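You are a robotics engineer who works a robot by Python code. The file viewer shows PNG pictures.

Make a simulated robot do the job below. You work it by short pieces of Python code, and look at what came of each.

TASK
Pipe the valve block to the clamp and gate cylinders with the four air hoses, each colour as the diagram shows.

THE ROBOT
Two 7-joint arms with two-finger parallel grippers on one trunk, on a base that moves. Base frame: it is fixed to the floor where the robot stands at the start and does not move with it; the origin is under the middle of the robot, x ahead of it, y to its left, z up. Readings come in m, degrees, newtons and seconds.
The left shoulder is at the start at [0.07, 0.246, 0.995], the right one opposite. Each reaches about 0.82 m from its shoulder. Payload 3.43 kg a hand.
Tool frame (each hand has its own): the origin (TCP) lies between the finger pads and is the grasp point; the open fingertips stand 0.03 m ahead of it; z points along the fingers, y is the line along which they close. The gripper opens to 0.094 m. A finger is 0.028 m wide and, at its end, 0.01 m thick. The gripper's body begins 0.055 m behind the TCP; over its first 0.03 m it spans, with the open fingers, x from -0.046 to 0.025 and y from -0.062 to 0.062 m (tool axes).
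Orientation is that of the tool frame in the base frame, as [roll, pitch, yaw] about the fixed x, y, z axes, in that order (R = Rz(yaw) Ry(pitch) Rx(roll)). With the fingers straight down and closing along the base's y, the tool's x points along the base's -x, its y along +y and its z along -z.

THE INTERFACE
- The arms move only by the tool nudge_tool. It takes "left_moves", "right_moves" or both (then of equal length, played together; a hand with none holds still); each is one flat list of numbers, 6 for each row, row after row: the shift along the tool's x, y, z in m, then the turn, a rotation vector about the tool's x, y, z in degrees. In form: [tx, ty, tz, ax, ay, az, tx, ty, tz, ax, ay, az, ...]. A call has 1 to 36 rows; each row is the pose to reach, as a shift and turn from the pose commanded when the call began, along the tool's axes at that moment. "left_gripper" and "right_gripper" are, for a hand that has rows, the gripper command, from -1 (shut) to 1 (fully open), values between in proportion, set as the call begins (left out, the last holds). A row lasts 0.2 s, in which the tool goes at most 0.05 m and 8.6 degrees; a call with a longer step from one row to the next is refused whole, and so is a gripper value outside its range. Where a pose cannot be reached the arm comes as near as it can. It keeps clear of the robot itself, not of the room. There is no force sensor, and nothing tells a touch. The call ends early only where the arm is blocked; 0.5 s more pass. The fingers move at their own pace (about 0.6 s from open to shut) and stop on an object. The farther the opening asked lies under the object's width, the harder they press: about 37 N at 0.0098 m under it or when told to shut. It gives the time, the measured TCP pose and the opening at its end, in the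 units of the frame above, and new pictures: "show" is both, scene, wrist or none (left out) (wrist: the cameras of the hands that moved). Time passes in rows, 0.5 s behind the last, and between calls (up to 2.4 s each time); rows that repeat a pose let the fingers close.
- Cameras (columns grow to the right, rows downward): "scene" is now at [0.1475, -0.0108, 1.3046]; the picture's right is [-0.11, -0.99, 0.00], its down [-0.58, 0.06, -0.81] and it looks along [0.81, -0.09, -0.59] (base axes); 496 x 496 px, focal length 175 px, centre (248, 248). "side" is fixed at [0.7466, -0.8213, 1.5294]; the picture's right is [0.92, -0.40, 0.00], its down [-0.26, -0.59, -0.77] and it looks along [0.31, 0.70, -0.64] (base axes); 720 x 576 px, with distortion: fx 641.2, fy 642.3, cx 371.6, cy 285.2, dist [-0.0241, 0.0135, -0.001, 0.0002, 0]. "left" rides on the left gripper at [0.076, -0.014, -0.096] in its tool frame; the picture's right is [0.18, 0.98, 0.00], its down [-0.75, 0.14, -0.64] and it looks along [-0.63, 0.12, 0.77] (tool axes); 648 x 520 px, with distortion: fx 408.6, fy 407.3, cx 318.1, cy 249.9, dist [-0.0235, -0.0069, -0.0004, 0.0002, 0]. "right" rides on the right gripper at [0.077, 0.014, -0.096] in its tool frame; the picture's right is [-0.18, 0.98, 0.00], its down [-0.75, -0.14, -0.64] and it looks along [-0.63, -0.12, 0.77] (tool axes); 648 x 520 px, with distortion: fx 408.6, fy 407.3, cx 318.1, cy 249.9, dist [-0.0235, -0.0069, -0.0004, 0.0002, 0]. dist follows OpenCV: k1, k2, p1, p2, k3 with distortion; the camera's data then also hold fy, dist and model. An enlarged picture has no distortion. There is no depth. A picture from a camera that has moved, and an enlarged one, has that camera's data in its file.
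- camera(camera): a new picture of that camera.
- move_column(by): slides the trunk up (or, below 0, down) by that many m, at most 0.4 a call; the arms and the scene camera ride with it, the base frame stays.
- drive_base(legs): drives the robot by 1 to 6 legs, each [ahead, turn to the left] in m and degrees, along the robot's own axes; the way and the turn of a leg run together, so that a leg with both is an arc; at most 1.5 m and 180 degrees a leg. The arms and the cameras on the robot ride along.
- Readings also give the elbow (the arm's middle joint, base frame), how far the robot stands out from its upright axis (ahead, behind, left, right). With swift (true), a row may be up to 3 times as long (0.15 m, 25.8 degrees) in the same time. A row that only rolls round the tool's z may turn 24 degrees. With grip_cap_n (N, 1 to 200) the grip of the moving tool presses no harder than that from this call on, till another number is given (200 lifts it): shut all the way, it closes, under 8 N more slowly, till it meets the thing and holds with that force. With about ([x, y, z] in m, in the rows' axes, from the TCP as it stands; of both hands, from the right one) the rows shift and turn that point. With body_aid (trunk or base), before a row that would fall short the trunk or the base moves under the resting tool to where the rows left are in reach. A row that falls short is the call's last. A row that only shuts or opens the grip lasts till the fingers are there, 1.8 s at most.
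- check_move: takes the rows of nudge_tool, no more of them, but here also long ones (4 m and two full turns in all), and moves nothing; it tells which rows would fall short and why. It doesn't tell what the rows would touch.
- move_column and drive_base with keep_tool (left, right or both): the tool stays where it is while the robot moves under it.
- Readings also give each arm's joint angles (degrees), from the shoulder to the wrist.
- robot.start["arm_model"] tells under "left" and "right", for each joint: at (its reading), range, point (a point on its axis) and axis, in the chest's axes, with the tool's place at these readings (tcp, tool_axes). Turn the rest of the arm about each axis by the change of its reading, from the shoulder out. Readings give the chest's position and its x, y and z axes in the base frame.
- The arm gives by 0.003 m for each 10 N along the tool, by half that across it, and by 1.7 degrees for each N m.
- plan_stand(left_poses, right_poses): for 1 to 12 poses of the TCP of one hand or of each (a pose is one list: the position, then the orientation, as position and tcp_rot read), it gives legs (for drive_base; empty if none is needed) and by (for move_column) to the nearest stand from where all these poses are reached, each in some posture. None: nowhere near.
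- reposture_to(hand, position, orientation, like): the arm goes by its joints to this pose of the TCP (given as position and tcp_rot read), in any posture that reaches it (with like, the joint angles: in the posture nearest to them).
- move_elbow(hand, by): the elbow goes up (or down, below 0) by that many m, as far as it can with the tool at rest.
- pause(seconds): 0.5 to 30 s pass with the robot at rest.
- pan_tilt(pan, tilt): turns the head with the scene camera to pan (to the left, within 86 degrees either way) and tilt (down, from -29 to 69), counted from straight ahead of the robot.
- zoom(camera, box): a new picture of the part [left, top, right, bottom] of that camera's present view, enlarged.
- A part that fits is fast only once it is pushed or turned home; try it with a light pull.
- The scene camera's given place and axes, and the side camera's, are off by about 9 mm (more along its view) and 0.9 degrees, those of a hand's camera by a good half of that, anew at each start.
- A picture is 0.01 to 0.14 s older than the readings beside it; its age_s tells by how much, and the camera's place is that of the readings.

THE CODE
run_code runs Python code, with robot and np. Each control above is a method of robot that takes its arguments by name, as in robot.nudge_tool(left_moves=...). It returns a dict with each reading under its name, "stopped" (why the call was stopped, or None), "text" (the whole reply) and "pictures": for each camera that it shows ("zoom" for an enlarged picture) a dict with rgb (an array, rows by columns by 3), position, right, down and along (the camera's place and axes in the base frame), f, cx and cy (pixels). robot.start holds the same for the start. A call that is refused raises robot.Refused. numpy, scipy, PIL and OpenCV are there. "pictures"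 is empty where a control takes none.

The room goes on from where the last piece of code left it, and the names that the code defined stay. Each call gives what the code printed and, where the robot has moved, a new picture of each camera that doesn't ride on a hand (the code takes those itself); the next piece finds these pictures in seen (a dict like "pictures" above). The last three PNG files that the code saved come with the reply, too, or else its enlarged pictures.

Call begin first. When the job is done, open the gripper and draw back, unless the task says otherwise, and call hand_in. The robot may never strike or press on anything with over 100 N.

Request:
begin()

```text
The code runs in /workdir/runs/start0.
t: 0.0
left_position: [0.4233, 0.1491, 1.0153]
left_tcp_rot: [180.0, 0.0, 179.9]
left_gripper_width: 0.0941
left_joint angles: [169.6, 19.1, 30.4, 106.4, 3.9, -89.5, 61.1]
left_elbow: [0.1442, 0.3255, 1.2639]
right_position: [0.3777, -0.1912, 1.0558]
right_tcp_rot: [180.0, 0.0, 180.0]
right_gripper_width: 0.0942
right_joint angles: [161.6, 46.0, 52.6, 111.7, 99.3, 116.3, -167.4]
right_elbow: [0.1565, -0.44, 1.1968]
trunk travel left (down, up): [-0.575, 0.265]
robot x, y, heading: [-0.0008, 0.0026, -0.1]
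stands out: [0.483, 0.272, 0.398, 0.516]
chest position: [0.0004, -0.0014, 0.9941]
chest axes: [[1.0, 0.0, -0.0001], [0.0, 1.0, 0.0], [0.0001, 0.0, 1.0]]
head pan, tilt: [-6.3, 35.8]
at 0 s; pictures: scene, side
```

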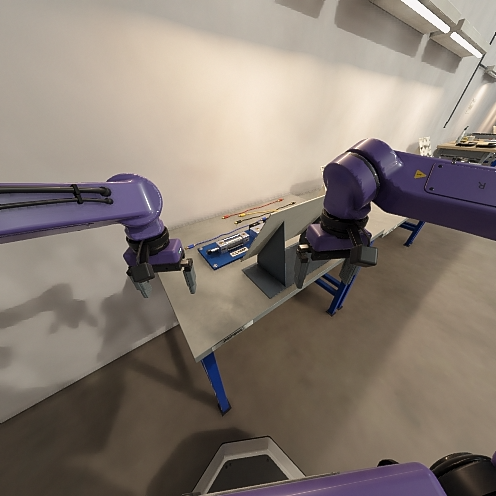

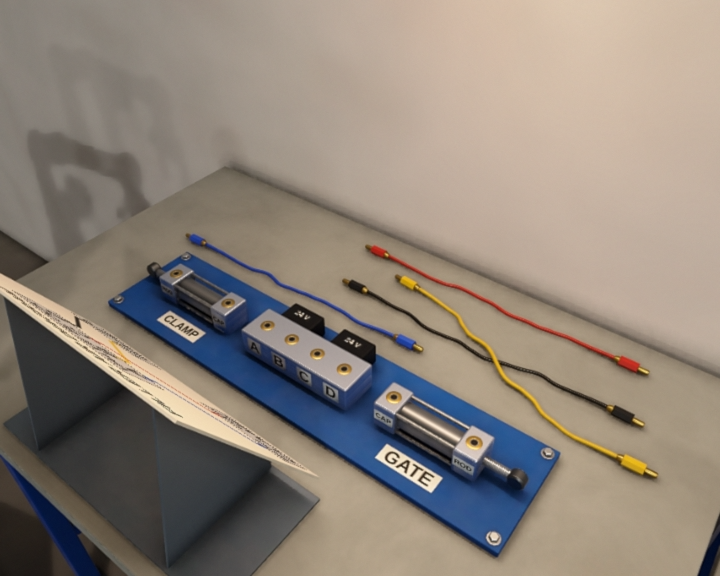

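```python
import numpy as np, cv2
from PIL import Image
print(robot.start.keys())
print(robot.start['arm_model'])
for k,v in robot.start['pictures'].items():
    print(k,{a:b for a,b in v.items() if a!='rgb'})
def save(p,name):
    Image.fromarray(np.asarray(p['rgb']).astype(np.uint8)).save(name)
r=robot.zoom(camera='scene',box=[170,170,350,350]); save(r['pictures']['zoom'],'a.png')
r=robot.zoom(camera='side',box=[0,200,360,560]); save(r['pictures']['zoom'],'b.png')
r=robot.zoom(camera='side',box=[320,220,680,580-4]); save(r['pictures']['zoom'],'c.png')
print({a:b for a,b in r['pictures']['zoom'].items() if a!='rgb'}, r['pictures']['zoom']['rgb'].shape)
```

```text
dict_keys(['stopped', 'text', 't', 'left_position', 'left_tcp_rot', 'left_gripper_width', 'left_joint angles', 'left_elbow', 'right_position', 'right_tcp_rot', 'right_gripper_width', 'right_joint angles', 'right_elbow', 'trunk travel left (down, up)', 'robot x, y, heading', 'stands out', 'chest position', 'chest axes', 'head pan, tilt', 'pictures', 'arm_model'])
{'left': {'at': [169.6, 19.13, 30.36, 106.39, 3.88, -89.54, 61.12], 'range': [[-66.0, 170.0], [-23.0, 147.0], [-147.0, 147.0], [2.0, 144.0], [-164.0, 164.0], [-164.0, 164.0], [-172.0, 172.0]], 'point': [[0.0699, 0.1771, 0.0001], [0.0699, 0.2463, 0.0001], [0.0847, 0.2748, 0.0808], [0.1453, 0.3271, 0.2693], [0.2426, 0.2735, 0.2685], [0.4234, 0.1483, 0.2105], [0.4234, 0.1483, 0.1555]], 'axis': [[0.0, -1.0, 0.0], [-0.9836, 0.0, 0.1804], [-0.1705, -0.3278, -0.9292], [0.4461, 0.8152, -0.3694], [-0.7948, 0.5506, 0.2553], [-0.7588, -0.4184, 0.4992], [-0.0013, -0.0001, 1.0]], 'slides': [False, False, False, False, False, False, False], 'tcp': [0.4236, 0.1483, 0.0204], 'tool_axes': [[-1.0, -0.0001, -0.0013], [-0.0001, 1.0, 0.0001], [0.0013, 0.0001, -1.0]]}, 'right':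 {'at': [161.64, 46.03, 52.6, 111.72, 99.25, 116.33, -167.43], 'range': [[-66.0, 170.0], [-23.0, 147.0], [-147.0, 147.0], [2.0, 144.0], [-164.0, 164.0], [-164.0, 164.0], [-172.0, 172.0]], 'point': [[0.0699, -0.177, 0.0001], [0.0699, -0.2462, 0.0001], [0.0889, -0.3087, 0.0573], [0.1556, -0.4382, 0.2013], [0.2365, -0.3687, 0.2322], [0.378, -0.1916, 0.251], [0.378, -0.1916, 0.196]], 'axis': [[0.0, -1.0, 0.0], [0.9492, 0.0, -0.3148], [0.2186, -0.7196, 0.659], [-0.6164, 0.4218, 0.665], [0.6219, 0.7787, 0.0826], [-0.1876, 0.8452, -0.5005], [0.0006, -0.0003, -1.0]], 'slides': [False, False, False, False, False, False, False], 'tcp': [0.3781, -0.1916, 0.061], 'tool_axes': [[-1.0, 0.0007, -0.0006], [0.0007, 1.0, -0.0003], [0.0006, -0.0003, -1.0]]}}
scene {'position': array([ 0.1475, -0.0108,  1.3046]), 'right': array([-0.1102, -0.9939,  0.    ]), 'down': array([-0.582 ,  0.0645, -0.8106]), 'along': array([ 0.8057, -0.0893, -0.5856]), 'f': 175.2, 'cx': 248.0, 'cy': 248.0, 'age_s': 0.052}
right {'position': array([ 0.3003, -0.1765,  1.1519]), 'right': array([ 0.1854,  0.9827, -0.0011]), 'down': array([ 0.753 , -0.1414,  0.6427]), 'along': array([ 0.6314, -0.12  , -0.7661]), 'f': 408.6, 'cx': 318.1, 'cy': 249.9, 'fy': 407.3, 'dist': array([-0.0235, -0.0069, -0.0004,  0.0002,  0.    ]), 'model': 'radial', 'age_s': 0.024}
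left {'position': array([0.3485, 0.1336, 1.1116]), 'right': array([-1.850e-01,  9.827e-01, -4.000e-04]), 'down': array([0.7535, 0.1421, 0.6419]), 'along': array([ 0.6309,  0.1184, -0.7667]), 'f': 408.6, 'cx': 318.1, 'cy': 249.9, 'fy': 407.3, 'dist': array([-0.0235, -0.0069, -0.0004,  0.0002,  0.    ]), 'model': 'radial', 'age_s': 0.034}
side {'position': array([ 0.7466, -0.8213,  1.5294]), 'right': array([ 0.9163, -0.4004,  0.    ]), 'down': array([-0.2574, -0.589 , -0.766 ]), 'along': array([ 0.3067,  0.7019, -0.6428]), 'f': 641.2, 'cx': 371.6, 'cy': 285.2, 'fy': 642.3, 'dist': array([-0.0241,  0.0135, -0.001 ,  0.0002,  0.    ]), 'model': 'radial', 'age_s': 0.103}
{'position': array([ 0.7466, -0.8213,  1.5294]), 'right': array([ 0.9163, -0.4004,  0.    ]), 'down': array([-0.2574, -0.589 , -0.766 ]), 'along': array([ 0.3067,  0.7019, -0.6428]), 'f': 1035.2, 'cx': 150.7, 'cy': 105.2, 'age_s': 0.103} (579, 720, 3)
at 0 s; pictures: a.png, b.png, c.png
```

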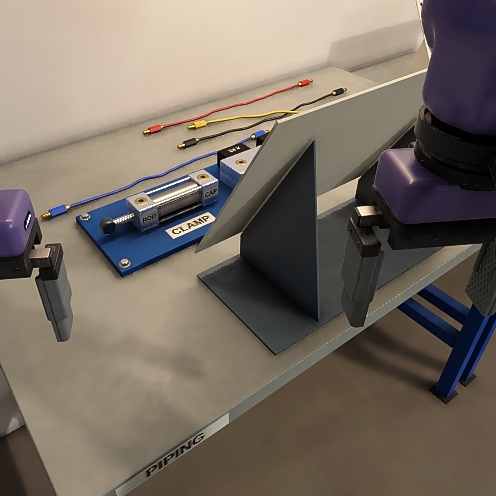

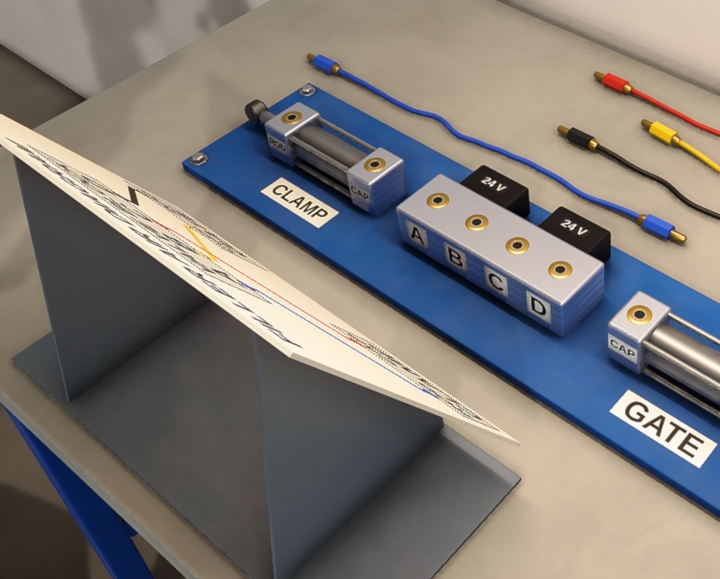

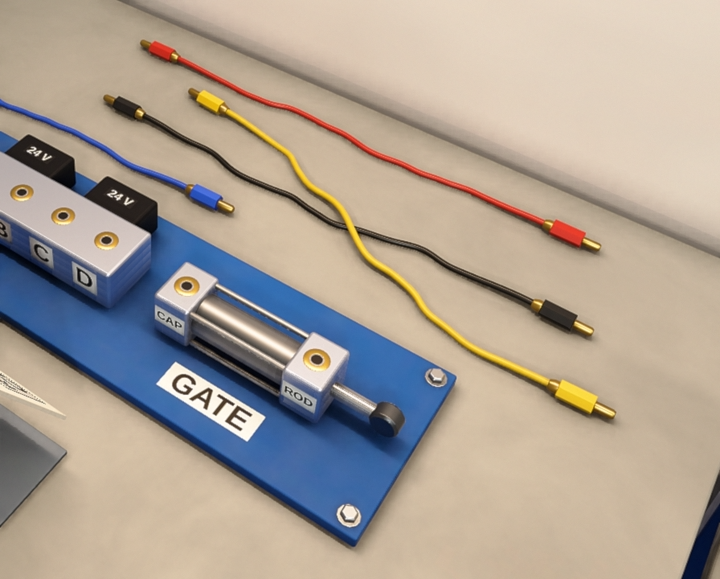

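```python
from scipy.spatial.transform import Rotation as Rot
def ray(p,u,v):
    f=p['f']; fy=p.get('fy',f)
    if 'dist' in p and p['dist'] is not None:
        K=np.array([[f,0,p['cx']],[0,fy,p['cy']],[0,0,1.]])
        x,y=cv2.undistortPoints(np.array([[[u,v]]],float),K,np.array(p['dist'],float))[0,0]
    else:
        x=(u-p['cx'])/f; y=(v-p['cy'])/fy
    d=x*np.array(p['right'])+y*np.array(p['down'])+np.array(p['along'])
    return np.array(p['position'],float), d/np.linalg.norm(d)
def proj(p,X):
    X=np.atleast_2d(np.array(X,float))-np.array(p['position'])
    c=np.stack([X@p['right'],X@p['down'],X@p['along']],1)
    f=p['f']; fy=p.get('fy',f)
    K=np.array([[f,0,p['cx']],[0,fy,p['cy']],[0,0,1.]])
    d=np.array(p.get('dist',np.zeros(5)),float)
    return cv2.projectPoints(c,np.zeros(3),np.zeros(3),K,d)[0][:,0,:]
def tri(rays):
    A=np.zeros((3,3));b=np.zeros(3)
    for o,d in rays:
        M=np.eye(3)-np.outer(d,d);A+=M;b+=M@o
    X=np.linalg.solve(A,b)
    res=[np.linalg.norm((np.eye(3)-np.outer(d,d))@(X-o)) for o,d in rays]
    return X,np.array(res)
def onz(p,u,v,z):
    o,d=ray(p,u,v); return o+d*(z-o[2])/d[2]
np.set_printoptions(precision=4,suppress=True,linewidth=160)
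zs=robot.zoom(camera='scene',box=[170,170,350,350])['pictures']['zoom']
side=robot.start['pictures']['side']
for n,a,b in [('screw FL',(124,263),(119,299)),('screw BL',(85,216),(186,257)),('clamp rod',(142,198),(177,273)),('clamp cap',(203,178),(229,302)),('blue end',(42,218),(187,236)),('red end1',(143,132),(366,247)),('red end 2',(312,82),(649,373)),('black end 2',(346,90),(645,425)),('lectern base',(197,275),(5,424)),('lect low corner',(196,250),(5,424))]:
    print(n,*tri([ray(zs,*a),ray(side,*b)]))
```

```text
screw FL [0.6825 0.0621 0.8413] [0.0006 0.0006]
screw BL [0.8052 0.1301 0.842 ] [0.0006 0.0006]
clamp rod [0.7802 0.0332 0.8863] [0. 0.]
clamp cap [ 0.8392 -0.0662  0.8818] [0.0019 0.0019]
blue end [0.8198 0.2032 0.8341] [0.0015 0.0015]
red end1 [1.1114 0.0386 0.837 ] [0.001 0.001]
red end 2 [ 1.3667 -0.4074  0.8364] [0. 0.]
black end 2 [ 1.2965 -0.4778  0.8375] [0.001 0.001]
lectern base [ 0.5434 -0.0838  0.8686] [0.0682 0.0682]
lect low corner [ 0.5519 -0.092   0.8916] [0.0786 0.0786]
at 0 s; pictures: 005_zoom.png
```

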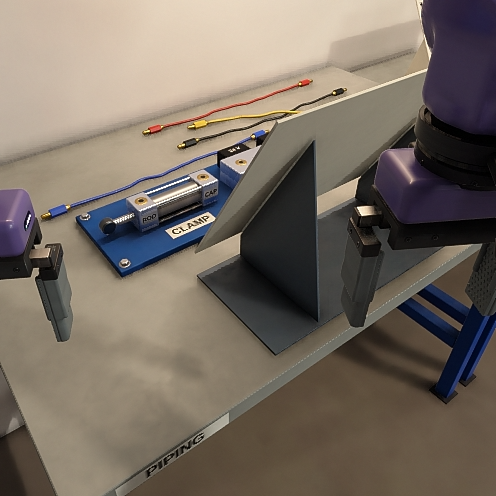

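```python
sc=robot.start['pictures']['scene']
zt=0.83
for n,a in [('corner FL',(197,360)),('front edge',(300,289)),('front edge2',(380,237)),('left edge',(160,282))]:
    print(n,onz(sc,*a,zt))
for n,a in [('lect base 1',(197,275)),('lect base 2',(275,355)),('front edge',(104,495)),('front edge',(400,310)),('left edge',(0,365)),('left edge',(60,495)),('back edge',(0,165)),('back right',(325,63))]:
    print(n,onz(zs,*a,zt))
for n,a in [('BL corner',(226,167)),('left edge',(30,275)),('back edge',(719,380)),('front',(0,452)),('front',(120,575)),('right edge',(719,505)),('right edge',(697,575)),('lect base',(5,424)),('lect base',(320,500)),('lect base',(270,468))]:
    print(n,onz(side,*a,zt))
for n,a in [('plate FL',(108,302)),('plate BL',(186,252)),('plate BR',(561,453)),('plate FR',(498,556))]:
    print(n,onz(side,*a,zt+0.008))
for n,a in [('c rod',(177,273)),('c cap',(229,302)),('A',(268,326)),('B',(292,339)),('C',(317,354)),('D',(344,369)),('g cap',(394,397)),('g rod',(474,443))]:
    print(n,onz(side,*a,0.884))
for n,a in [('blue',(196,239)),('blue',(406,342)),('red',(377,251)),('red',(629,364)),('black',(356,286)),('black',(622,414)),('yel',(409,283)),('yel',(634,464))]:
    print(n,onz(side,*a,0.837))
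print(robot.pan_tilt(pan=-30,tilt=40)['text'])
```

```text
corner FL [0.3477 0.0929 0.83  ]
front edge [ 0.5373 -0.2368  0.83  ]
front edge2 [ 0.8214 -0.7583  0.83  ]
left edge [0.6254 0.2591 0.83  ]
lect base 1 [ 0.6572 -0.0415  0.83  ]
lect base 2 [ 0.5077 -0.1232  0.83  ]
front edge [0.3692 0.0685 0.83  ]
front edge [ 0.5606 -0.3023  0.83  ]
left edge [0.5292 0.2007 0.83  ]
left edge [0.3737 0.1092 0.83  ]
back edge [1.0128 0.3169 0.83  ]
back right [ 1.5313 -0.4937  0.83  ]
BL corner [0.9497 0.4355 0.83  ]
left edge [0.5466 0.2052 0.83  ]
back edge [ 1.4563 -0.4554  0.83  ]
front [ 0.5009 -0.1735  0.83  ]
front [ 0.6246 -0.4036  0.83  ]
right edge [ 1.3002 -0.6057  0.83  ]
right edge [ 1.2109 -0.6602  0.83  ]
lect base [ 0.5069 -0.1269  0.83  ]
lect base [ 0.8603 -0.4043  0.83  ]
lect base [ 0.8177 -0.3364  0.83  ]
plate FL [0.6649 0.0667 0.838 ]
plate BL [0.8088 0.1513 0.838 ]
plate BR [ 1.1652 -0.4701  0.838 ]
plate FR [ 1.0175 -0.555   0.838 ]
c rod [0.7803 0.0363 0.884 ]
c cap [ 0.84   -0.0662  0.884 ]
A [ 0.8793 -0.1407  0.884 ]
B [ 0.9029 -0.1803  0.884 ]
C [ 0.9256 -0.2222  0.884 ]
D [ 0.9496 -0.2633  0.884 ]
g cap [ 0.9909 -0.3347  0.884 ]
g rod [ 1.0493 -0.4389  0.884 ]
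blue [0.8336 0.1851 0.837 ]
blue [ 1.0712 -0.2091  0.837 ]
red [1.124  0.0182 0.837 ]
red [ 1.3516 -0.3819  0.837 ]
black [ 1.0522 -0.0567  0.837 ]
black [ 1.28   -0.4512  0.837 ]
yel [ 1.1371 -0.0852  0.837 ]
yel [ 1.2405 -0.5208  0.837 ]
t: 1.3
left_position: [0.4233, 0.1491, 1.0153]
left_tcp_rot: [180.0, 0.0, 179.9]
left_gripper_width: 0.0941
left_joint angles: [169.6, 19.1, 30.4, 106.4, 3.9, -89.5, 61.1]
left_elbow: [0.1442, 0.3255, 1.2639]
right_position: [0.3777, -0.1912, 1.0558]
right_tcp_rot: [180.0, 0.0, 180.0]
right_gripper_width: 0.0942
right_joint angles: [161.6, 46.0, 52.6, 111.7, 99.3, 116.3, -167.4]
right_elbow: [0.1565, -0.44, 1.1968]
trunk travel left (down, up): [-0.575, 0.265]
robot x, y, heading: [-0.0008, 0.0026, -0.1]
stands out: [0.483, 0.272, 0.398, 0.516]
chest position: [0.0004, -0.0014, 0.9941]
chest axes: [[1.0, 0.0, -0.0001], [0.0, 1.0, 0.0001], [0.0001, -0.0001, 1.0]]
head pan, tilt: [-29.9, 39.9]
at 1 s; pictures: scene, side
```

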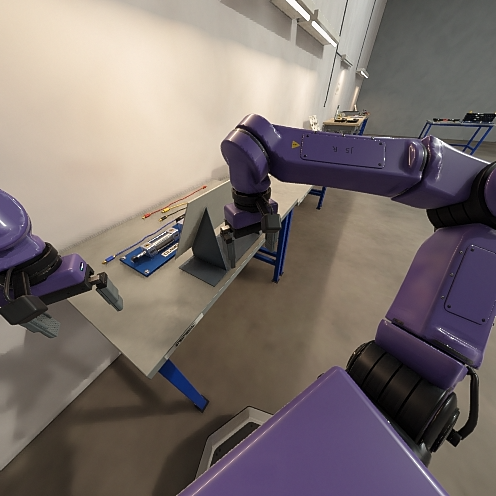

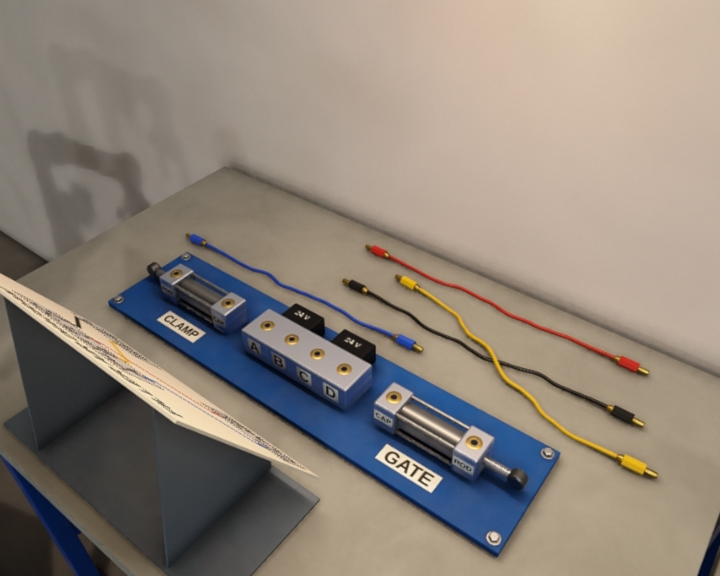

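```python
ang=np.radians(29.6)
N=np.array([np.cos(ang),np.sin(ang),0]); U=np.array([np.sin(ang),-np.cos(ang),0]); Z=np.array([0,0,1.])
def un(p): p=np.array(p); return np.array([p@U,p@N,p[2]])
def W(u,n,z): return u*U+n*N+z*Z
r=robot.move_column(by=0.24); print(r['text'])
r=robot.pan_tilt(pan=0,tilt=65); 
save(r['pictures']['scene'],'a.png')
l=robot.camera(camera='left')['pictures']['left']; save(l,'b.png')
rr=robot.camera(camera='right')['pictures']['right']; save(rr,'c.png')
```

```text
t: 4.7
left_position: [0.4247, 0.1478, 1.2548]
left_tcp_rot: [180.0, -0.1, 179.9]
left_gripper_width: 0.0941
left_joint angles: [169.7, 19.0, 30.3, 106.3, 4.0, -89.6, 61.0]
left_elbow: [0.1443, 0.3262, 1.506]
right_position: [0.3788, -0.192, 1.2956]
right_tcp_rot: [180.0, 0.0, 180.0]
right_gripper_width: 0.0942
right_joint angles: [161.6, 46.0, 52.6, 111.6, 99.2, 116.4, -167.5]
right_elbow: [0.1564, -0.438, 1.4364]
trunk travel left (down, up): [-0.815, 0.025]
robot x, y, heading: [-0.0008, 0.0026, -0.1]
stands out: [0.483, 0.272, 0.397, 0.516]
chest position: [0.0018, 0.0012, 1.2341]
chest axes: [[1.0, 0.0, -0.0003], [0.0, 1.0, 0.0001], [0.0003, -0.0001, 1.0]]
head pan, tilt: [-29.9, 39.9]
at 6 s; pictures: scene, side, a.png, b.png, c.png
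```

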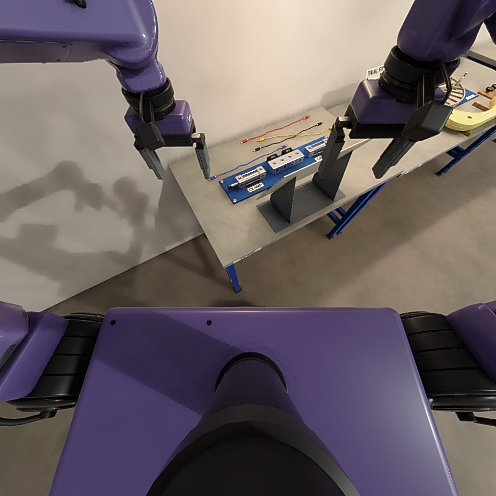

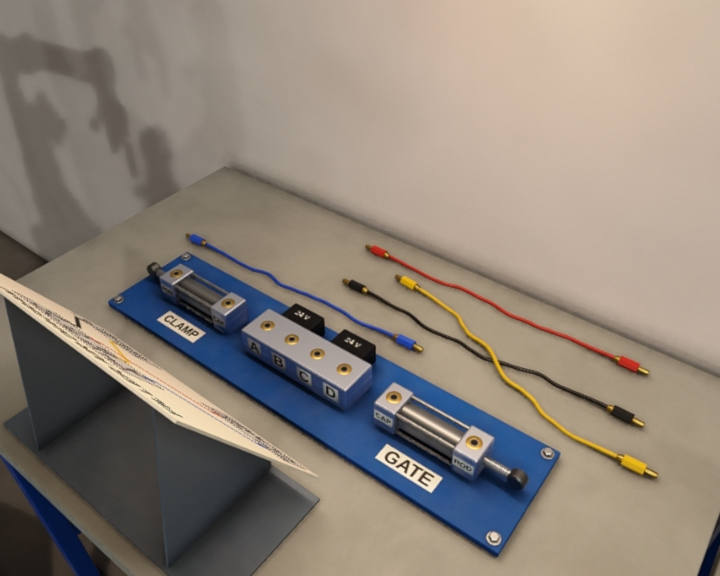

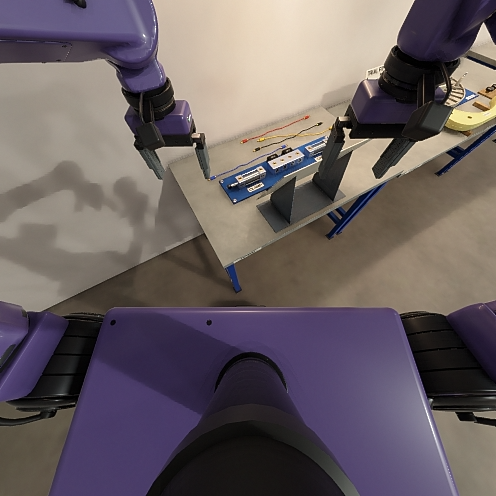

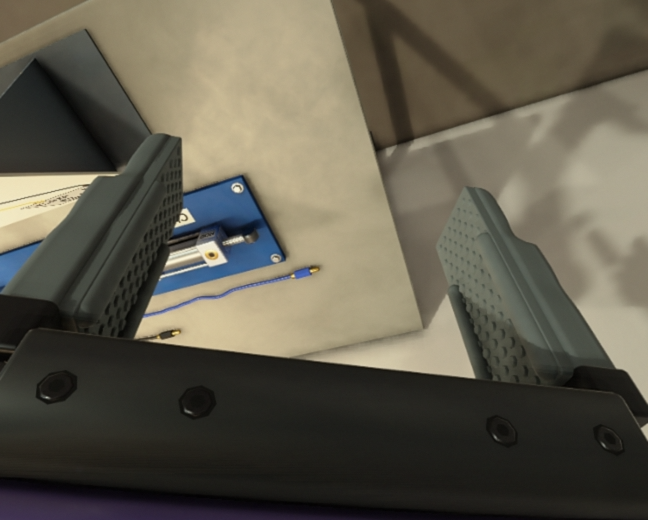

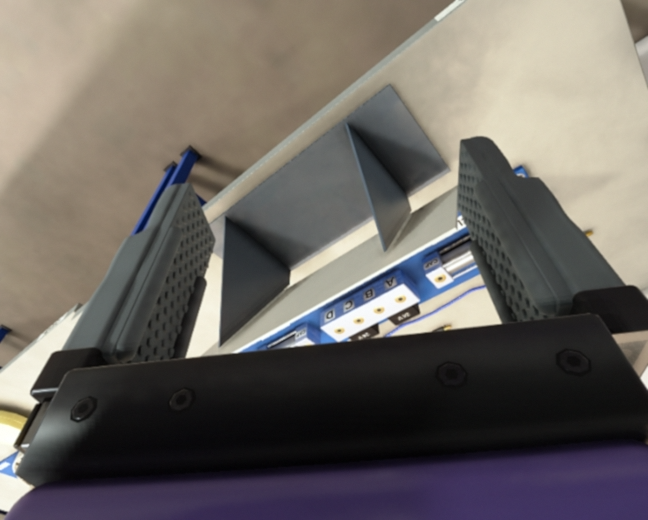

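```python
def onplane(p,u,v,nrm,c):
    o,d=ray(p,u,v); return o+d*(c-o@nrm)/(d@nrm)
for uu in (0.76,0.78):
    print(un(onplane(side,178,421,U,uu)),un(onplane(side,319,476,U,uu)))
print(un(onplane(zs,196,250,U,0.36)),un(onplane(zs,275,122,U,0.36)))
for zz in (0.1,0.2,0.3): print(onz(sc,224,443,zz),onz(sc,270,437,zz))
r=robot.pan_tilt(pan=0,tilt=45)
r=robot.drive_base(legs=[[0,-60.3],[0.66,0],[0,90]]); print(r['text'])
```

```text
[0.76   0.4116 1.1097] [0.76   0.567  0.8434]
[0.78   0.4011 1.1357] [0.78   0.5469 0.8858]
[0.36   0.5505 0.8773] [0.36   0.4145 1.1189]
[0.2876 0.0853 0.1   ] [ 0.2828 -0.13    0.1   ]
[0.276  0.0773 0.2   ] [ 0.2716 -0.1201  0.2   ]
[0.2643 0.0693 0.3   ] [ 0.2604 -0.1102  0.3   ]
t: 17.5
left_position: [0.6349, -0.2497, 1.2557]
left_tcp_rot: [180.0, 0.1, -151.5]
left_gripper_width: 0.0941
left_joint angles: [169.7, 18.9, 30.2, 106.3, 4.2, -89.6, 61.0]
left_elbow: [0.3041, -0.2264, 1.505]
right_position: [0.7582, -0.57, 1.296]
right_tcp_rot: [179.9, 0.0, -151.7]
right_gripper_width: 0.0942
right_joint angles: [161.7, 46.0, 52.6, 111.7, 99.2, 116.4, -167.5]
right_elbow: [0.6764, -0.8962, 1.4387]
trunk travel left (down, up): [-0.814, 0.026]
robot x, y, heading: [0.3313, -0.5839, 28.3]
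stands out: [0.482, 0.272, 0.396, 0.517]
chest position: [0.3333, -0.5828, 1.233]
chest axes: [[0.8799, 0.4752, 0.0], [-0.4752, 0.8799, 0.0005], [0.0002, -0.0004, 1.0]]
head pan, tilt: [0.0, 45.0]
at 18 s; pictures: scene, side
```

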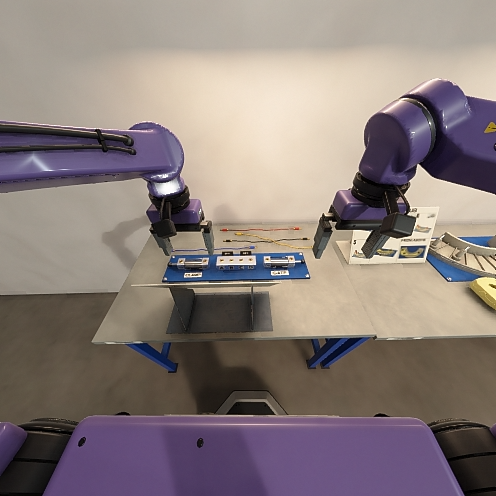

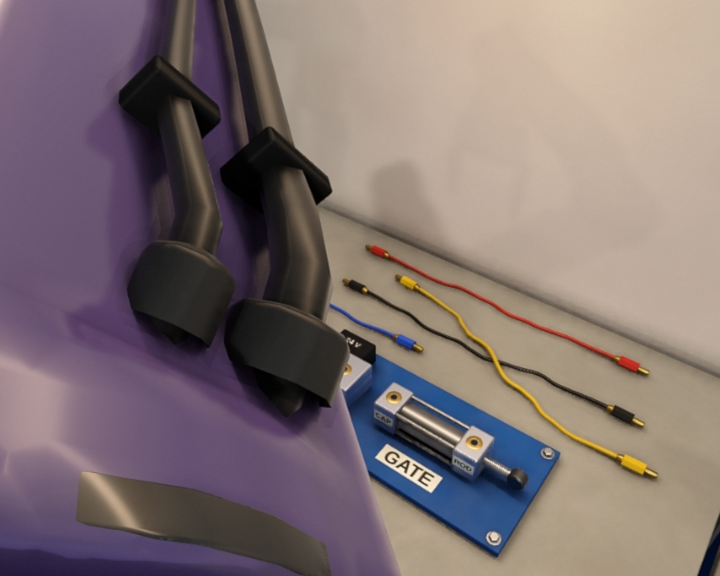

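```python
S={}
def upd(r):
    for k,v in r.items():
        if k not in('pictures','text'): S[k]=v
    return r
upd(r)
def pose(h): return np.array(S[h+'_position'],float), Rot.from_euler('xyz',S[h+'_tcp_rot'],degrees=True).as_matrix()
AM=robot.start['arm_model']
def chest():
    return np.array(S['chest position'],float), np.array(S['chest axes'],float).T
def fk(h,q,ch=None):
    m=AM[h]; R=np.eye(3); t=np.zeros(3); pts=[];axs=[]
    for i in range(7):
        p=np.array(m['point'][i]); a=np.array(m['axis'][i]); a=a/np.linalg.norm(a)
        pts.append(R@p+t); axs.append(R@a)
        Ri=Rot.from_rotvec(a*np.radians(q[i]-m['at'][i])).as_matrix()
        t=R@(p-Ri@p)+t; R=R@Ri
    P=R@np.array(m['tcp'])+t; Rt=R@np.array(m['tool_axes']).T
    c,Rc=ch if ch is not None else chest()
    return Rc@P+c, Rc@Rt, np.array(pts)@Rc.T+c, np.array(axs)@Rc.T
for h in('left','right'):
    P,R_,pts,_=fk(h,S[h+'_joint angles']); print(P,pose(h)[0],np.degrees(Rot.from_matrix(R_.T@pose(h)[1]).magnitude()),pts[3],S[h+'_elbow'])
def rows_to(h,targets,step=0.03,astep=7.0):
    p0,R0=pose(h); rows=[]; pc,Rc=p0,R0
    for p1,R1 in targets:
        rv=Rot.from_matrix(Rc.T@R1).as_rotvec()
        n=int(max(1,np.ceil(np.linalg.norm(p1-pc)/step),np.ceil(np.degrees(np.linalg.norm(rv))/astep)))
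        for i in range(1,n+1):
            s=i/n; p=pc+(p1-pc)*s; R=Rc@Rot.from_rotvec(rv*s).as_matrix()
            rows.append(np.r_[R0.T@(p-p0),np.degrees(Rot.from_matrix(R0.T@R).as_rotvec())])
        pc,Rc=p1,R1
    return np.array(rows)
def brief(h):
    p,R=pose(h)
    print(h,'un',un(p),'z',un(R[:,2]).round(3),'x',un(R[:,0]).round(3),'w',S[h+'_gripper_width'],'q',S[h+'_joint angles'],'elb',un(S[h+'_elbow']).round(3),'stopped',S['stopped'])
def cam(c,name=None):
    p=robot.camera(camera=c)['pictures'][c]
    if name: save(p,name)
    return p
def zoom(c,box,name=None):
    p=robot.zoom(camera=c,box=[float(b) for b in box])['pictures']['zoom']
    if name: save(p,name)
    return p
rows=[[0,0,0,0,0,a] for a in np.arange(15,180.1,15)]
print(robot.check_move(left_moves=np.array(rows,float).ravel().tolist())['text'])
r=upd(robot.nudge_tool(left_moves=np.array(rows,float).ravel().tolist())); brief('left')
cam('left','a.png')
r=robot.pan_tilt(pan=-70,tilt=10); save(r['pictures']['scene'],'b.png')
r=robot.pan_tilt(pan=0,tilt=45)
```

```text
[ 0.6356 -0.2512  1.2538] [ 0.6349 -0.2497  1.2557] 0.12184911941977532 [ 0.3059 -0.2271  1.5029] [0.3041, -0.2264, 1.505]
[ 0.757  -0.5718  1.2943] [ 0.7582 -0.57    1.296 ] 0.18148566240259778 [ 0.6783 -0.8945  1.4343] [0.6764, -0.8962, 1.4387]
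every row is in reach
left un [0.5301 0.4287 1.2546] z [ 0.002 -0.    -1.   ] x [0.03 1.   0.  ] w 0.0941 q [124.3, 44.8, 86.0, 106.5, -15.0, -127.8, -70.8] elb [0.247 0.27  1.361] stopped None
at 24 s; pictures: scene, side, a.png, b.png
```

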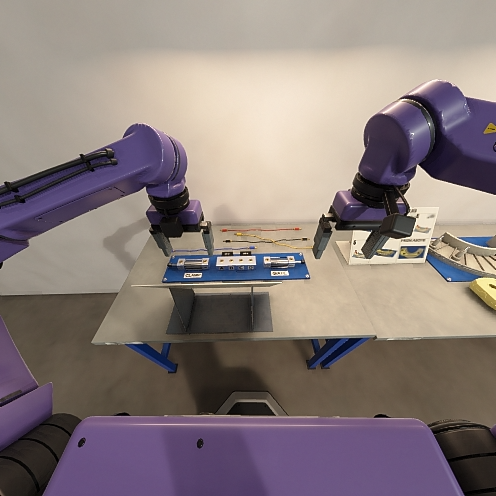

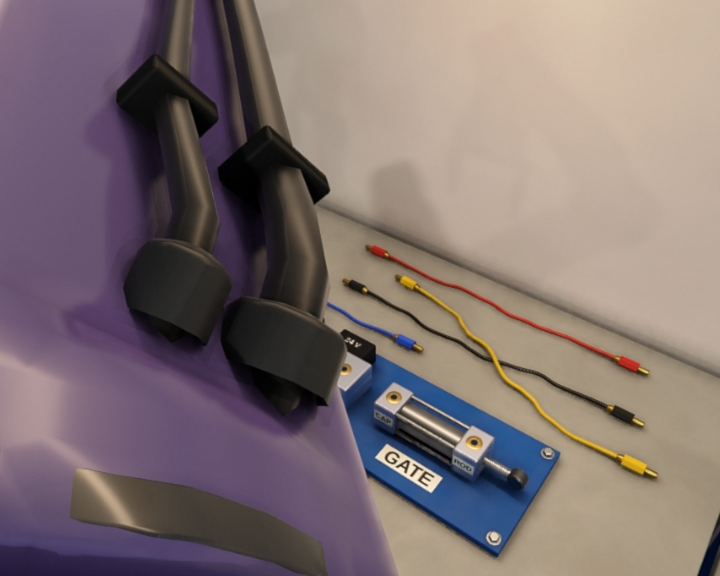

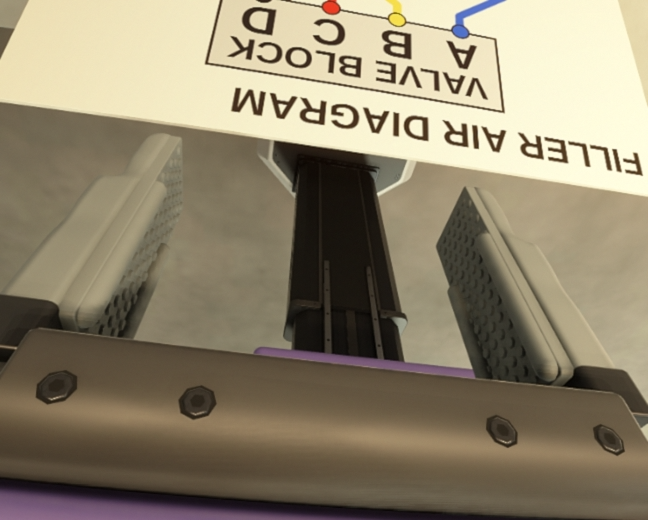

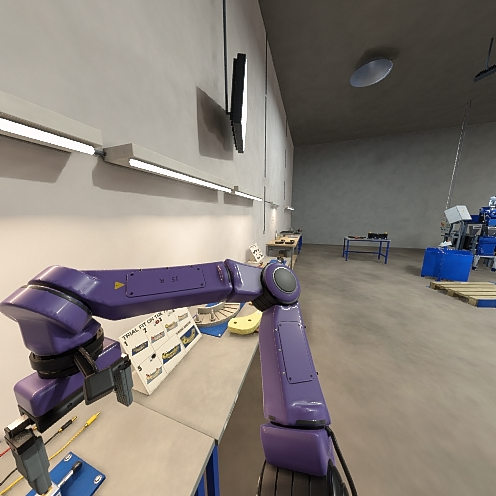

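```python
def go(h,targets,grip=None,step=0.03,astep=7.0,hold=0,check=True,quiet=False,**kw):
    if isinstance(targets,tuple): targets=[targets]
    rows=rows_to(h,targets,step,astep)
    if hold: rows=np.vstack([rows]+[rows[-1:]]*hold)
    assert len(rows)<=36,len(rows)
    args={h+'_moves':rows.ravel().tolist()}
    if check:
        t=robot.check_move(**args)['text']
        if 'every row is in reach' not in t:
            print('CHECK:',t); raise RuntimeError('not in reach')
    if grip is not None: args[h+'_gripper']=grip
    r=upd(robot.nudge_tool(**args,**kw))
    if not quiet or r['stopped']: brief(h)
    return r
L0=cam('left')
p,R=pose('left')
go('left',(W(0.57,0.60,1.23),R))
L1=cam('left'); Image.fromarray(L1['rgb'][::-1,::-1]).save('a.png')
```

```text
left un [0.5696 0.6022 1.2311] z [ 0.002 -0.004 -1.   ] x [ 0.024  1.    -0.003] w 0.0941 q [110.7, 17.4, 87.6, 57.4, -27.6, -130.6, -91.3] elb [0.374 0.348 1.339] stopped None
at 26 s; pictures: scene, side, a.png
```

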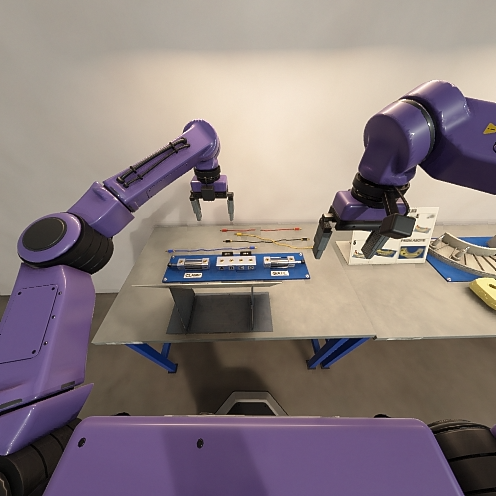

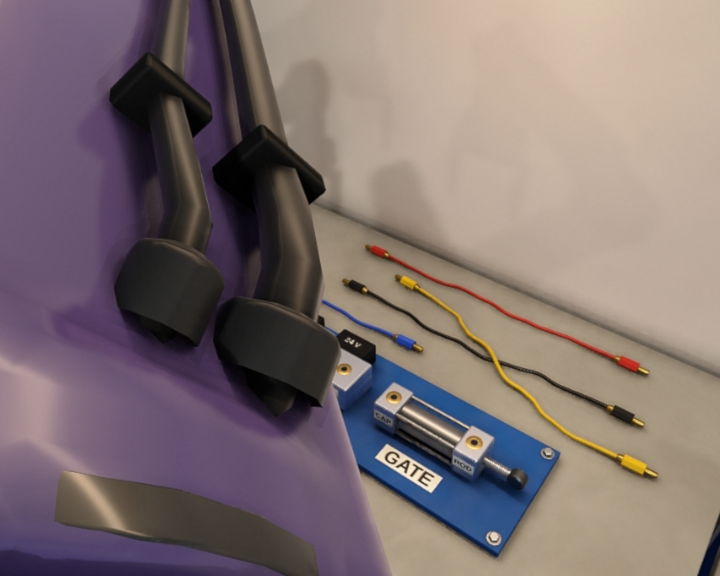

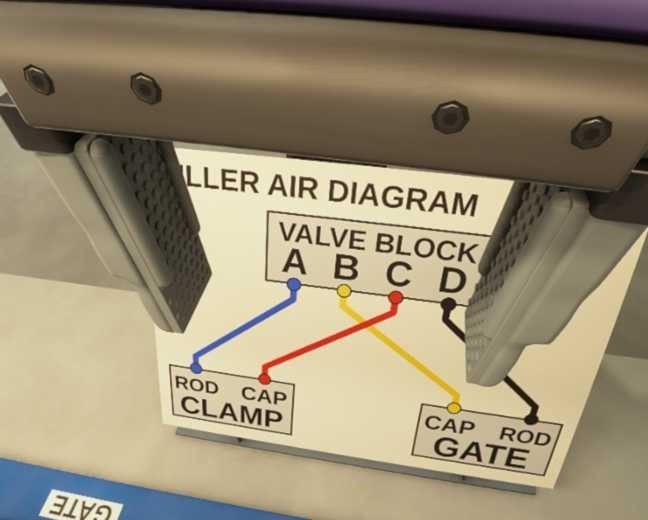

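```python
def Rtool(z,x):
    z=np.array(z,float); z/=np.linalg.norm(z); x=np.array(x,float); x=x-z*(x@z); x/=np.linalg.norm(x)
    return np.stack([x,np.cross(z,x),z],1)
go('left',(W(0.50,0.60,1.26),Rtool(W(0,-0.1,-1),N)))
L2=cam('left'); Image.fromarray(L2['rgb'][::-1,::-1]).save('a.png')
go('left',(W(0.56,0.45,1.26),Rtool(W(0,-0.6,-1),N)))
L3=cam('left'); Image.fromarray(L3['rgb'][::-1,::-1]).save('b.png')
go('left',(W(0.66,0.42,1.20),Rtool(W(0,-0.75,-1),N)))
L4=cam('left'); Image.fromarray(L4['rgb'][::-1,::-1]).save('c.png')
```

```text
left un [0.4995 0.5995 1.2615] z [ 0.003 -0.091 -0.996] x [ 0.003  0.996 -0.091] w 0.0941 q [115.5, 22.1, 82.1, 53.0, -13.4, -142.0, -90.7] elb [0.346 0.335 1.352] stopped None
left un [0.5623 0.4492 1.2599] z [ 0.    -0.515 -0.857] x [-0.012  0.857 -0.515] w 0.0941 q [129.7, 24.3, 63.5, 78.0, 28.3, -145.5, -69.7] elb [0.335 0.3   1.399] stopped None
left un [0.6593 0.419  1.2005] z [-0.006 -0.602 -0.799] x [ 0.003  0.799 -0.602] w 0.0941 q [119.4, 13.4, 69.2, 76.8, 20.8, -132.0, -71.2] elb [0.389 0.332 1.367] stopped None
at 30 s; pictures: scene, side, a.png, b.png, c.png
```

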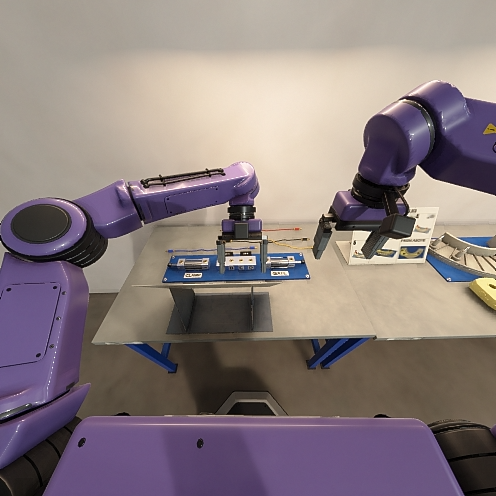

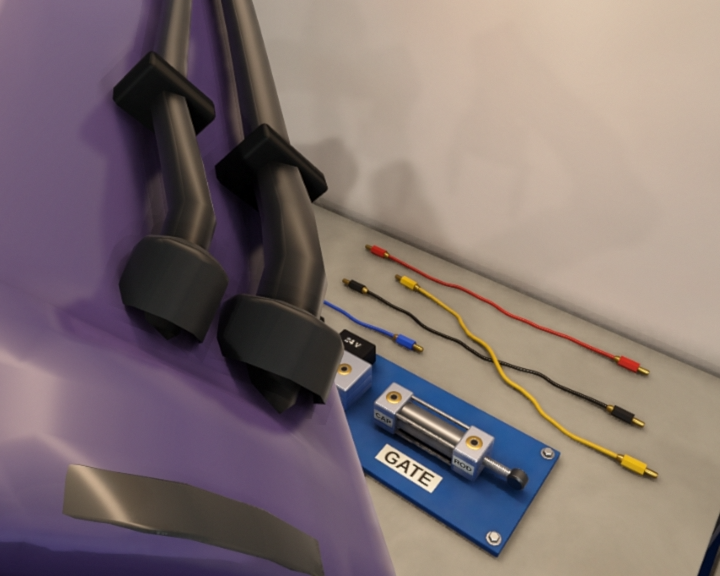

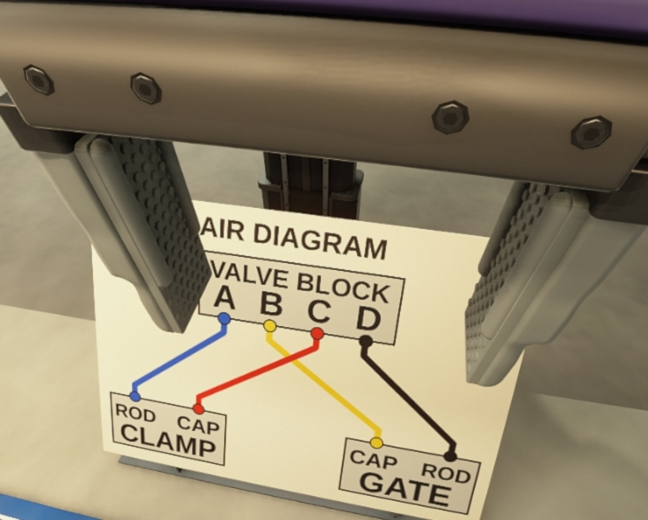

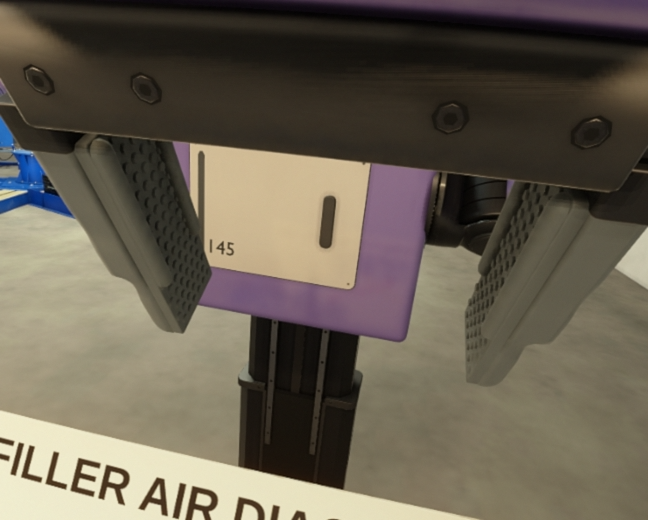

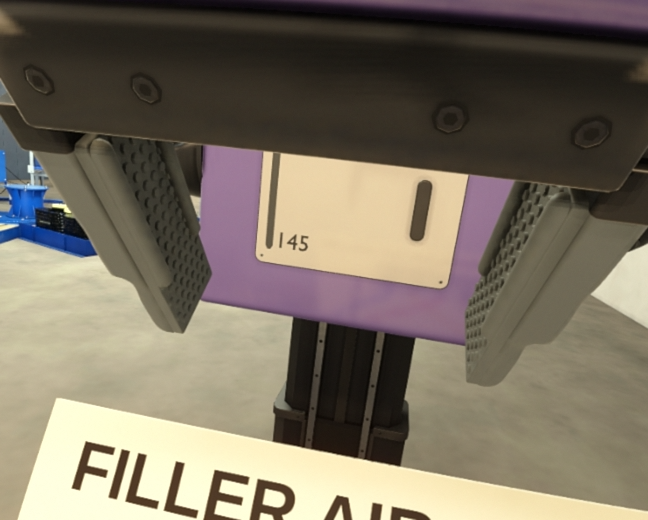

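```python
fl=lambda u,v:(647-u,519-v)
go('left',(W(0.53,0.42,1.28),Rtool(W(0,0,-1),N)))
X,res=tri([ray(L3,*fl(348,284)),ray(L4,*fl(441,282))]); print('panel screw',un(X),res)
print('chest',un(S['chest position']))
nf=un(X)[1]
print('chest corner',un(onplane(L3,*fl(406,341),N,nf)), un(onplane(L4,*fl(200,300),N,nf)))
X,res=tri([ray(L3,*fl(238,377)),ray(L4,*fl(273,405))]); print('col collar',un(X),res)
X,res=tri([ray(L3,*fl(363,375)),ray(L4,*fl(409,405))]); print('col collar',un(X),res)
X,res=tri([ray(L3,*fl(268,385)),ray(L4,*fl(308,420))]); print('col collar',un(X),res)
X,res=tri([ray(L1,*fl(553,487)),ray(L2,*fl(484,512))]); print('lect low L',un(X),res)
X,res=tri([ray(L1,*fl(163,423)),ray(L2,*fl(103,450))]); print('lect low R',un(X),res)
X,res=tri([ray(L4,*fl(56,398)),ray(side,178,421)]); print('lect top R',un(X),res)
X,res=tri([ray(L1,*fl(268,211)),ray(L0,503,112)]); print('box corner',un(X),res)
sc2=seen['scene']
for a in [(132,284),(287,281),(165,333),(273,331),(92,343),(377,338),(168,372),(313,367),(233,391),(268,390),(215,413),(286,413)]:
    print(a,un(onz(sc2,*a,1.125)),un(onz(sc2,*a,0.83)),un(onz(sc2,*a,0.2)),un(onz(sc2,*a,0.0)))
```

```text
left un [0.5292 0.4207 1.2792] z [ 0.005 -0.003 -1.   ] x [ 0.002  1.    -0.003] w 0.0941 q [136.2, 43.5, 76.2, 105.2, -10.2, -123.6, -75.1] elb [0.251 0.247 1.396] stopped None
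panel screw [0.5794 0.1335 1.1378] [0.0001 0.0001]
chest [0.6695 0.0031 1.2334]
chest corner [0.5044 0.1335 1.079 ] [0.8302 0.1335 1.0787]
col collar [ 0.7891 -0.0907  0.8209] [0.0004 0.0004]
col collar [ 0.5479 -0.1652  0.8268] [0.0024 0.0024]
col collar [ 0.7247 -0.0844  0.8145] [0.0056 0.0056]
lect low L [0.3328 0.5363 0.8399] [0.008 0.008]
lect low R [0.7697 0.5519 0.8672] [0.0004 0.0004]
lect top R [0.7713 0.4039 1.1262] [0.0016 0.0016]
box corner [0.654 0.426 1.089] [0.0003 0.0003]
(132, 284) [0.3636 0.418  1.125 ] [0.1389 0.6184 0.83  ] [-0.3411  1.0465  0.2   ] [-0.4935  1.1824  0.    ]
(287, 281) [0.786  0.4182 1.125 ] [0.869  0.6188 0.83  ] [1.0463 1.0472 0.2   ] [1.1025 1.1832 0.    ]
(165, 333) [0.4928 0.2883 1.125 ] [0.3621 0.3943 0.83  ] [0.0831 0.6206 0.2   ] [-0.0054  0.6924  0.    ]
(273, 331) [0.7311 0.2871 1.125 ] [0.774  0.3923 0.83  ] [0.8658 0.6167 0.2   ] [0.8949 0.688  0.    ]
(92, 343) [0.3444 0.2715 1.125 ] [0.1057 0.3652 0.83  ] [-0.4042  0.5652  0.2   ] [-0.566   0.6288  0.    ]
(377, 338) [0.954  0.2676 1.125 ] [1.1594 0.3584 0.83  ] [1.5981 0.5524 0.2   ] [1.7374 0.614  0.    ]
(168, 372) [0.5208 0.2165 1.125 ] [0.4105 0.2702 0.83  ] [0.1751 0.3848 0.2   ] [0.1003 0.4212 0.    ]
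(313, 367) [0.8006 0.2182 1.125 ] [0.8942 0.2731 0.83  ] [1.0942 0.3904 0.2   ] [1.1577 0.4276 0.    ]
(233, 391) [0.6462 0.1853 1.125 ] [0.6274 0.2163 0.83  ] [0.5871 0.2823 0.2   ] [0.5744 0.3033 0.    ]
(268, 390) [0.7094 0.1853 1.125 ] [0.7365 0.2162 0.83  ] [0.7945 0.2822 0.2   ] [0.8129 0.3032 0.    ]
(215, 413) [0.617  0.1572 1.125 ] [0.5769 0.1676 0.83  ] [0.4912 0.1898 0.2   ] [0.4641 0.1968 0.    ]
(286, 413) [0.7365 0.1544 1.125 ] [0.7835 0.1628 0.83  ] [0.8837 0.1808 0.2   ] [0.9155 0.1865 0.    ]
at 32 s; pictures: scene, side
```

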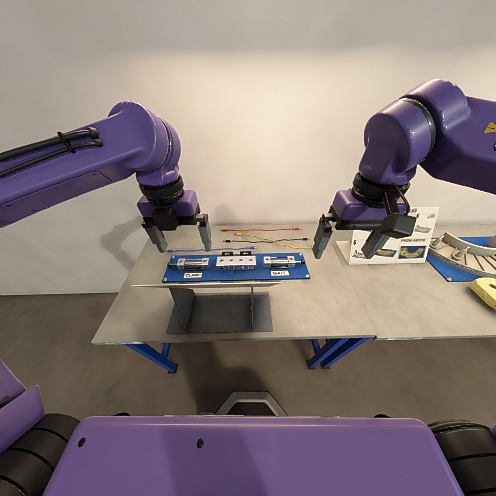

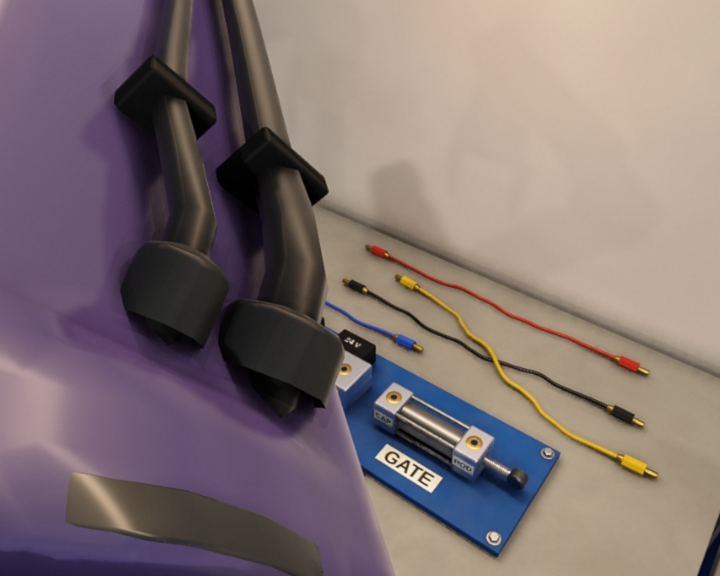

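```python
go('left',(W(0.60,0.50,1.36),Rtool(W(0,0.0,-1),-U)))
p,R=pose('left')
sc=cam('scene'); c=proj(sc,p-R[:,2]*0.09)[0]; print(c)
G1=zoom('scene',[c[0]-85,c[1]-85,c[0]+85,c[1]+85],'a.png')
```

```text
left un [0.5986 0.5006 1.3603] z [ 0.002  0.002 -1.   ] x [-1.    -0.003 -0.002] w 0.0941 q [149.2, 10.7, 51.2, 66.6, 12.0, -122.7, -6.6] elb [0.399 0.242 1.47 ] stopped None
[201.1908 136.5811]
at 35 s; pictures: scene, side, a.png
```

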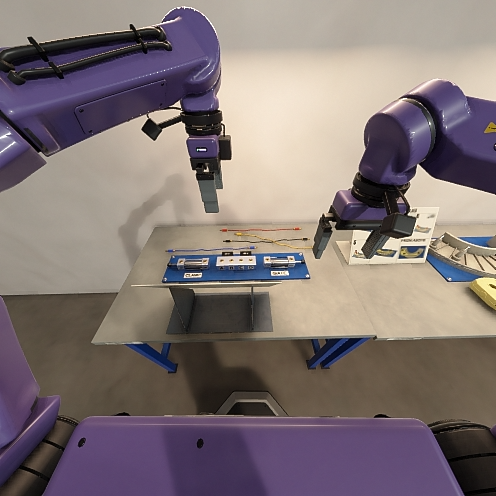

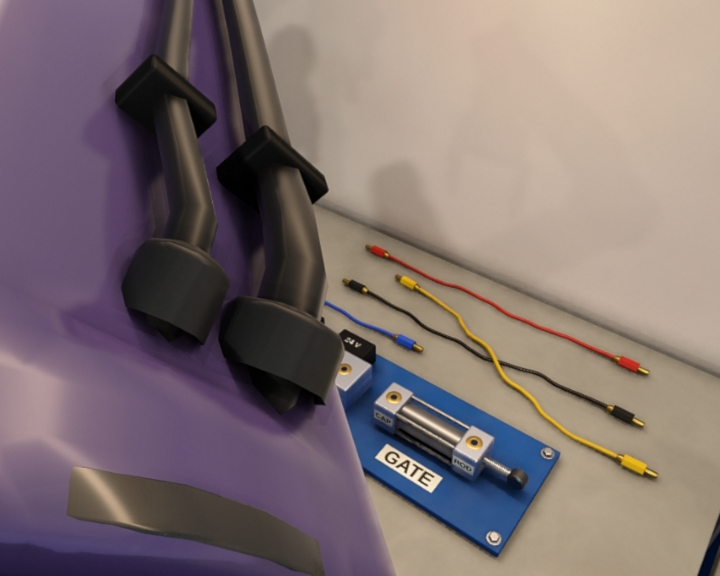

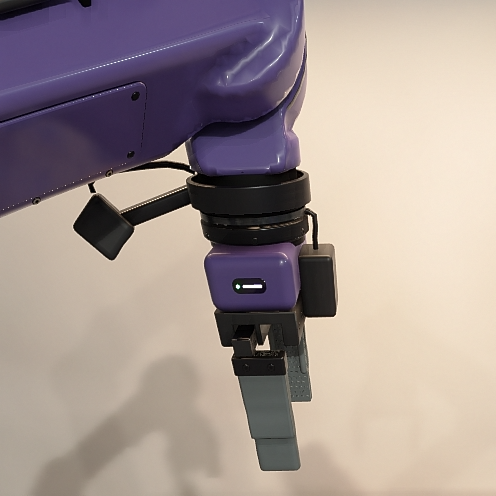

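```python
P=W(0.62,0.47,1.40); cpos=np.array(sc['position']); d=P-cpos; d/=np.linalg.norm(d)
zt_=-Z-d*(-Z@d)
go('left',(P,Rtool(zt_,np.cross(d,zt_)*np.sign(np.cross(d,zt_)@(-U)))),grip=-0.7,hold=3)
p,R=pose('left')
sc=cam('scene'); c=proj(sc,p-R[:,2]*0.02)[0]; print(c)
G2=zoom('scene',[c[0]-42,c[1]-42,c[0]+42,c[1]+42])
img=G2['rgb'].copy()
for x in (-0.014,0,0.014):
    for z in (-0.055,-0.03,0,0.015,0.03):
        q=proj(G2,p+R@np.array([x,-0.012*np.sign(R[:,1]@d),z]))[0]; cv2.circle(img,tuple(int(round(a)) for a in q),2,(255,0,0),-1)
Image.fromarray(img).resize((992,992),Image.LANCZOS).save('a.png')
L5=cam('left')
img=L5['rgb'].copy(); w=S['left_gripper_width']
for x in (-0.014,0,0.014):
    for z in (-0.03,0,0.015,0.03):
      for s in(-1,1):
        q=proj(L5,p+R@np.array([x,s*w/2,z]))[0]; cv2.circle(img,tuple(int(round(a)) for a in q),2,(255,0,0),-1)
Image.fromarray(img).save('b.png')
```

```text
CHECK: left hand would fall short: row 4, 5, 6, 7 (row 4: joint 6 at its end (1 is at the shoulder); short by 0.007 m and 3.0 degrees; no clear posture reaches the last pose from here; it does with the base 0.1 m ahead and 0.0 to the left; it does with the tool turned by [9.0, -12.0, 0.0] degrees about the base axes; with body_aid the robot looks for a place from which the rows are in reach)
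Traceback (most recent call last):
  File "code11", line 4, in <module>
    go('left',(P,Rtool(zt_,np.cross(d,zt_)*np.sign(np.cross(d,zt_)@(-U)))),grip=-0.7,hold=3)
    ~~^^^^^^^^^^^^^^^^^^^^^^^^^^^^^^^^^^^^^^^^^^^^^^^^^^^^^^^^^^^^^^^^^^^^^^^^^^^^^^^^^^^^^^
  File "code7", line 11, in go
    print('CHECK:',t); raise RuntimeError('not in reach')
                       ^^^^^^^^^^^^^^^^^^^^^^^^^^^^^^^^^^
RuntimeError: not in reach
at 35 s; pictures: scene, side
```

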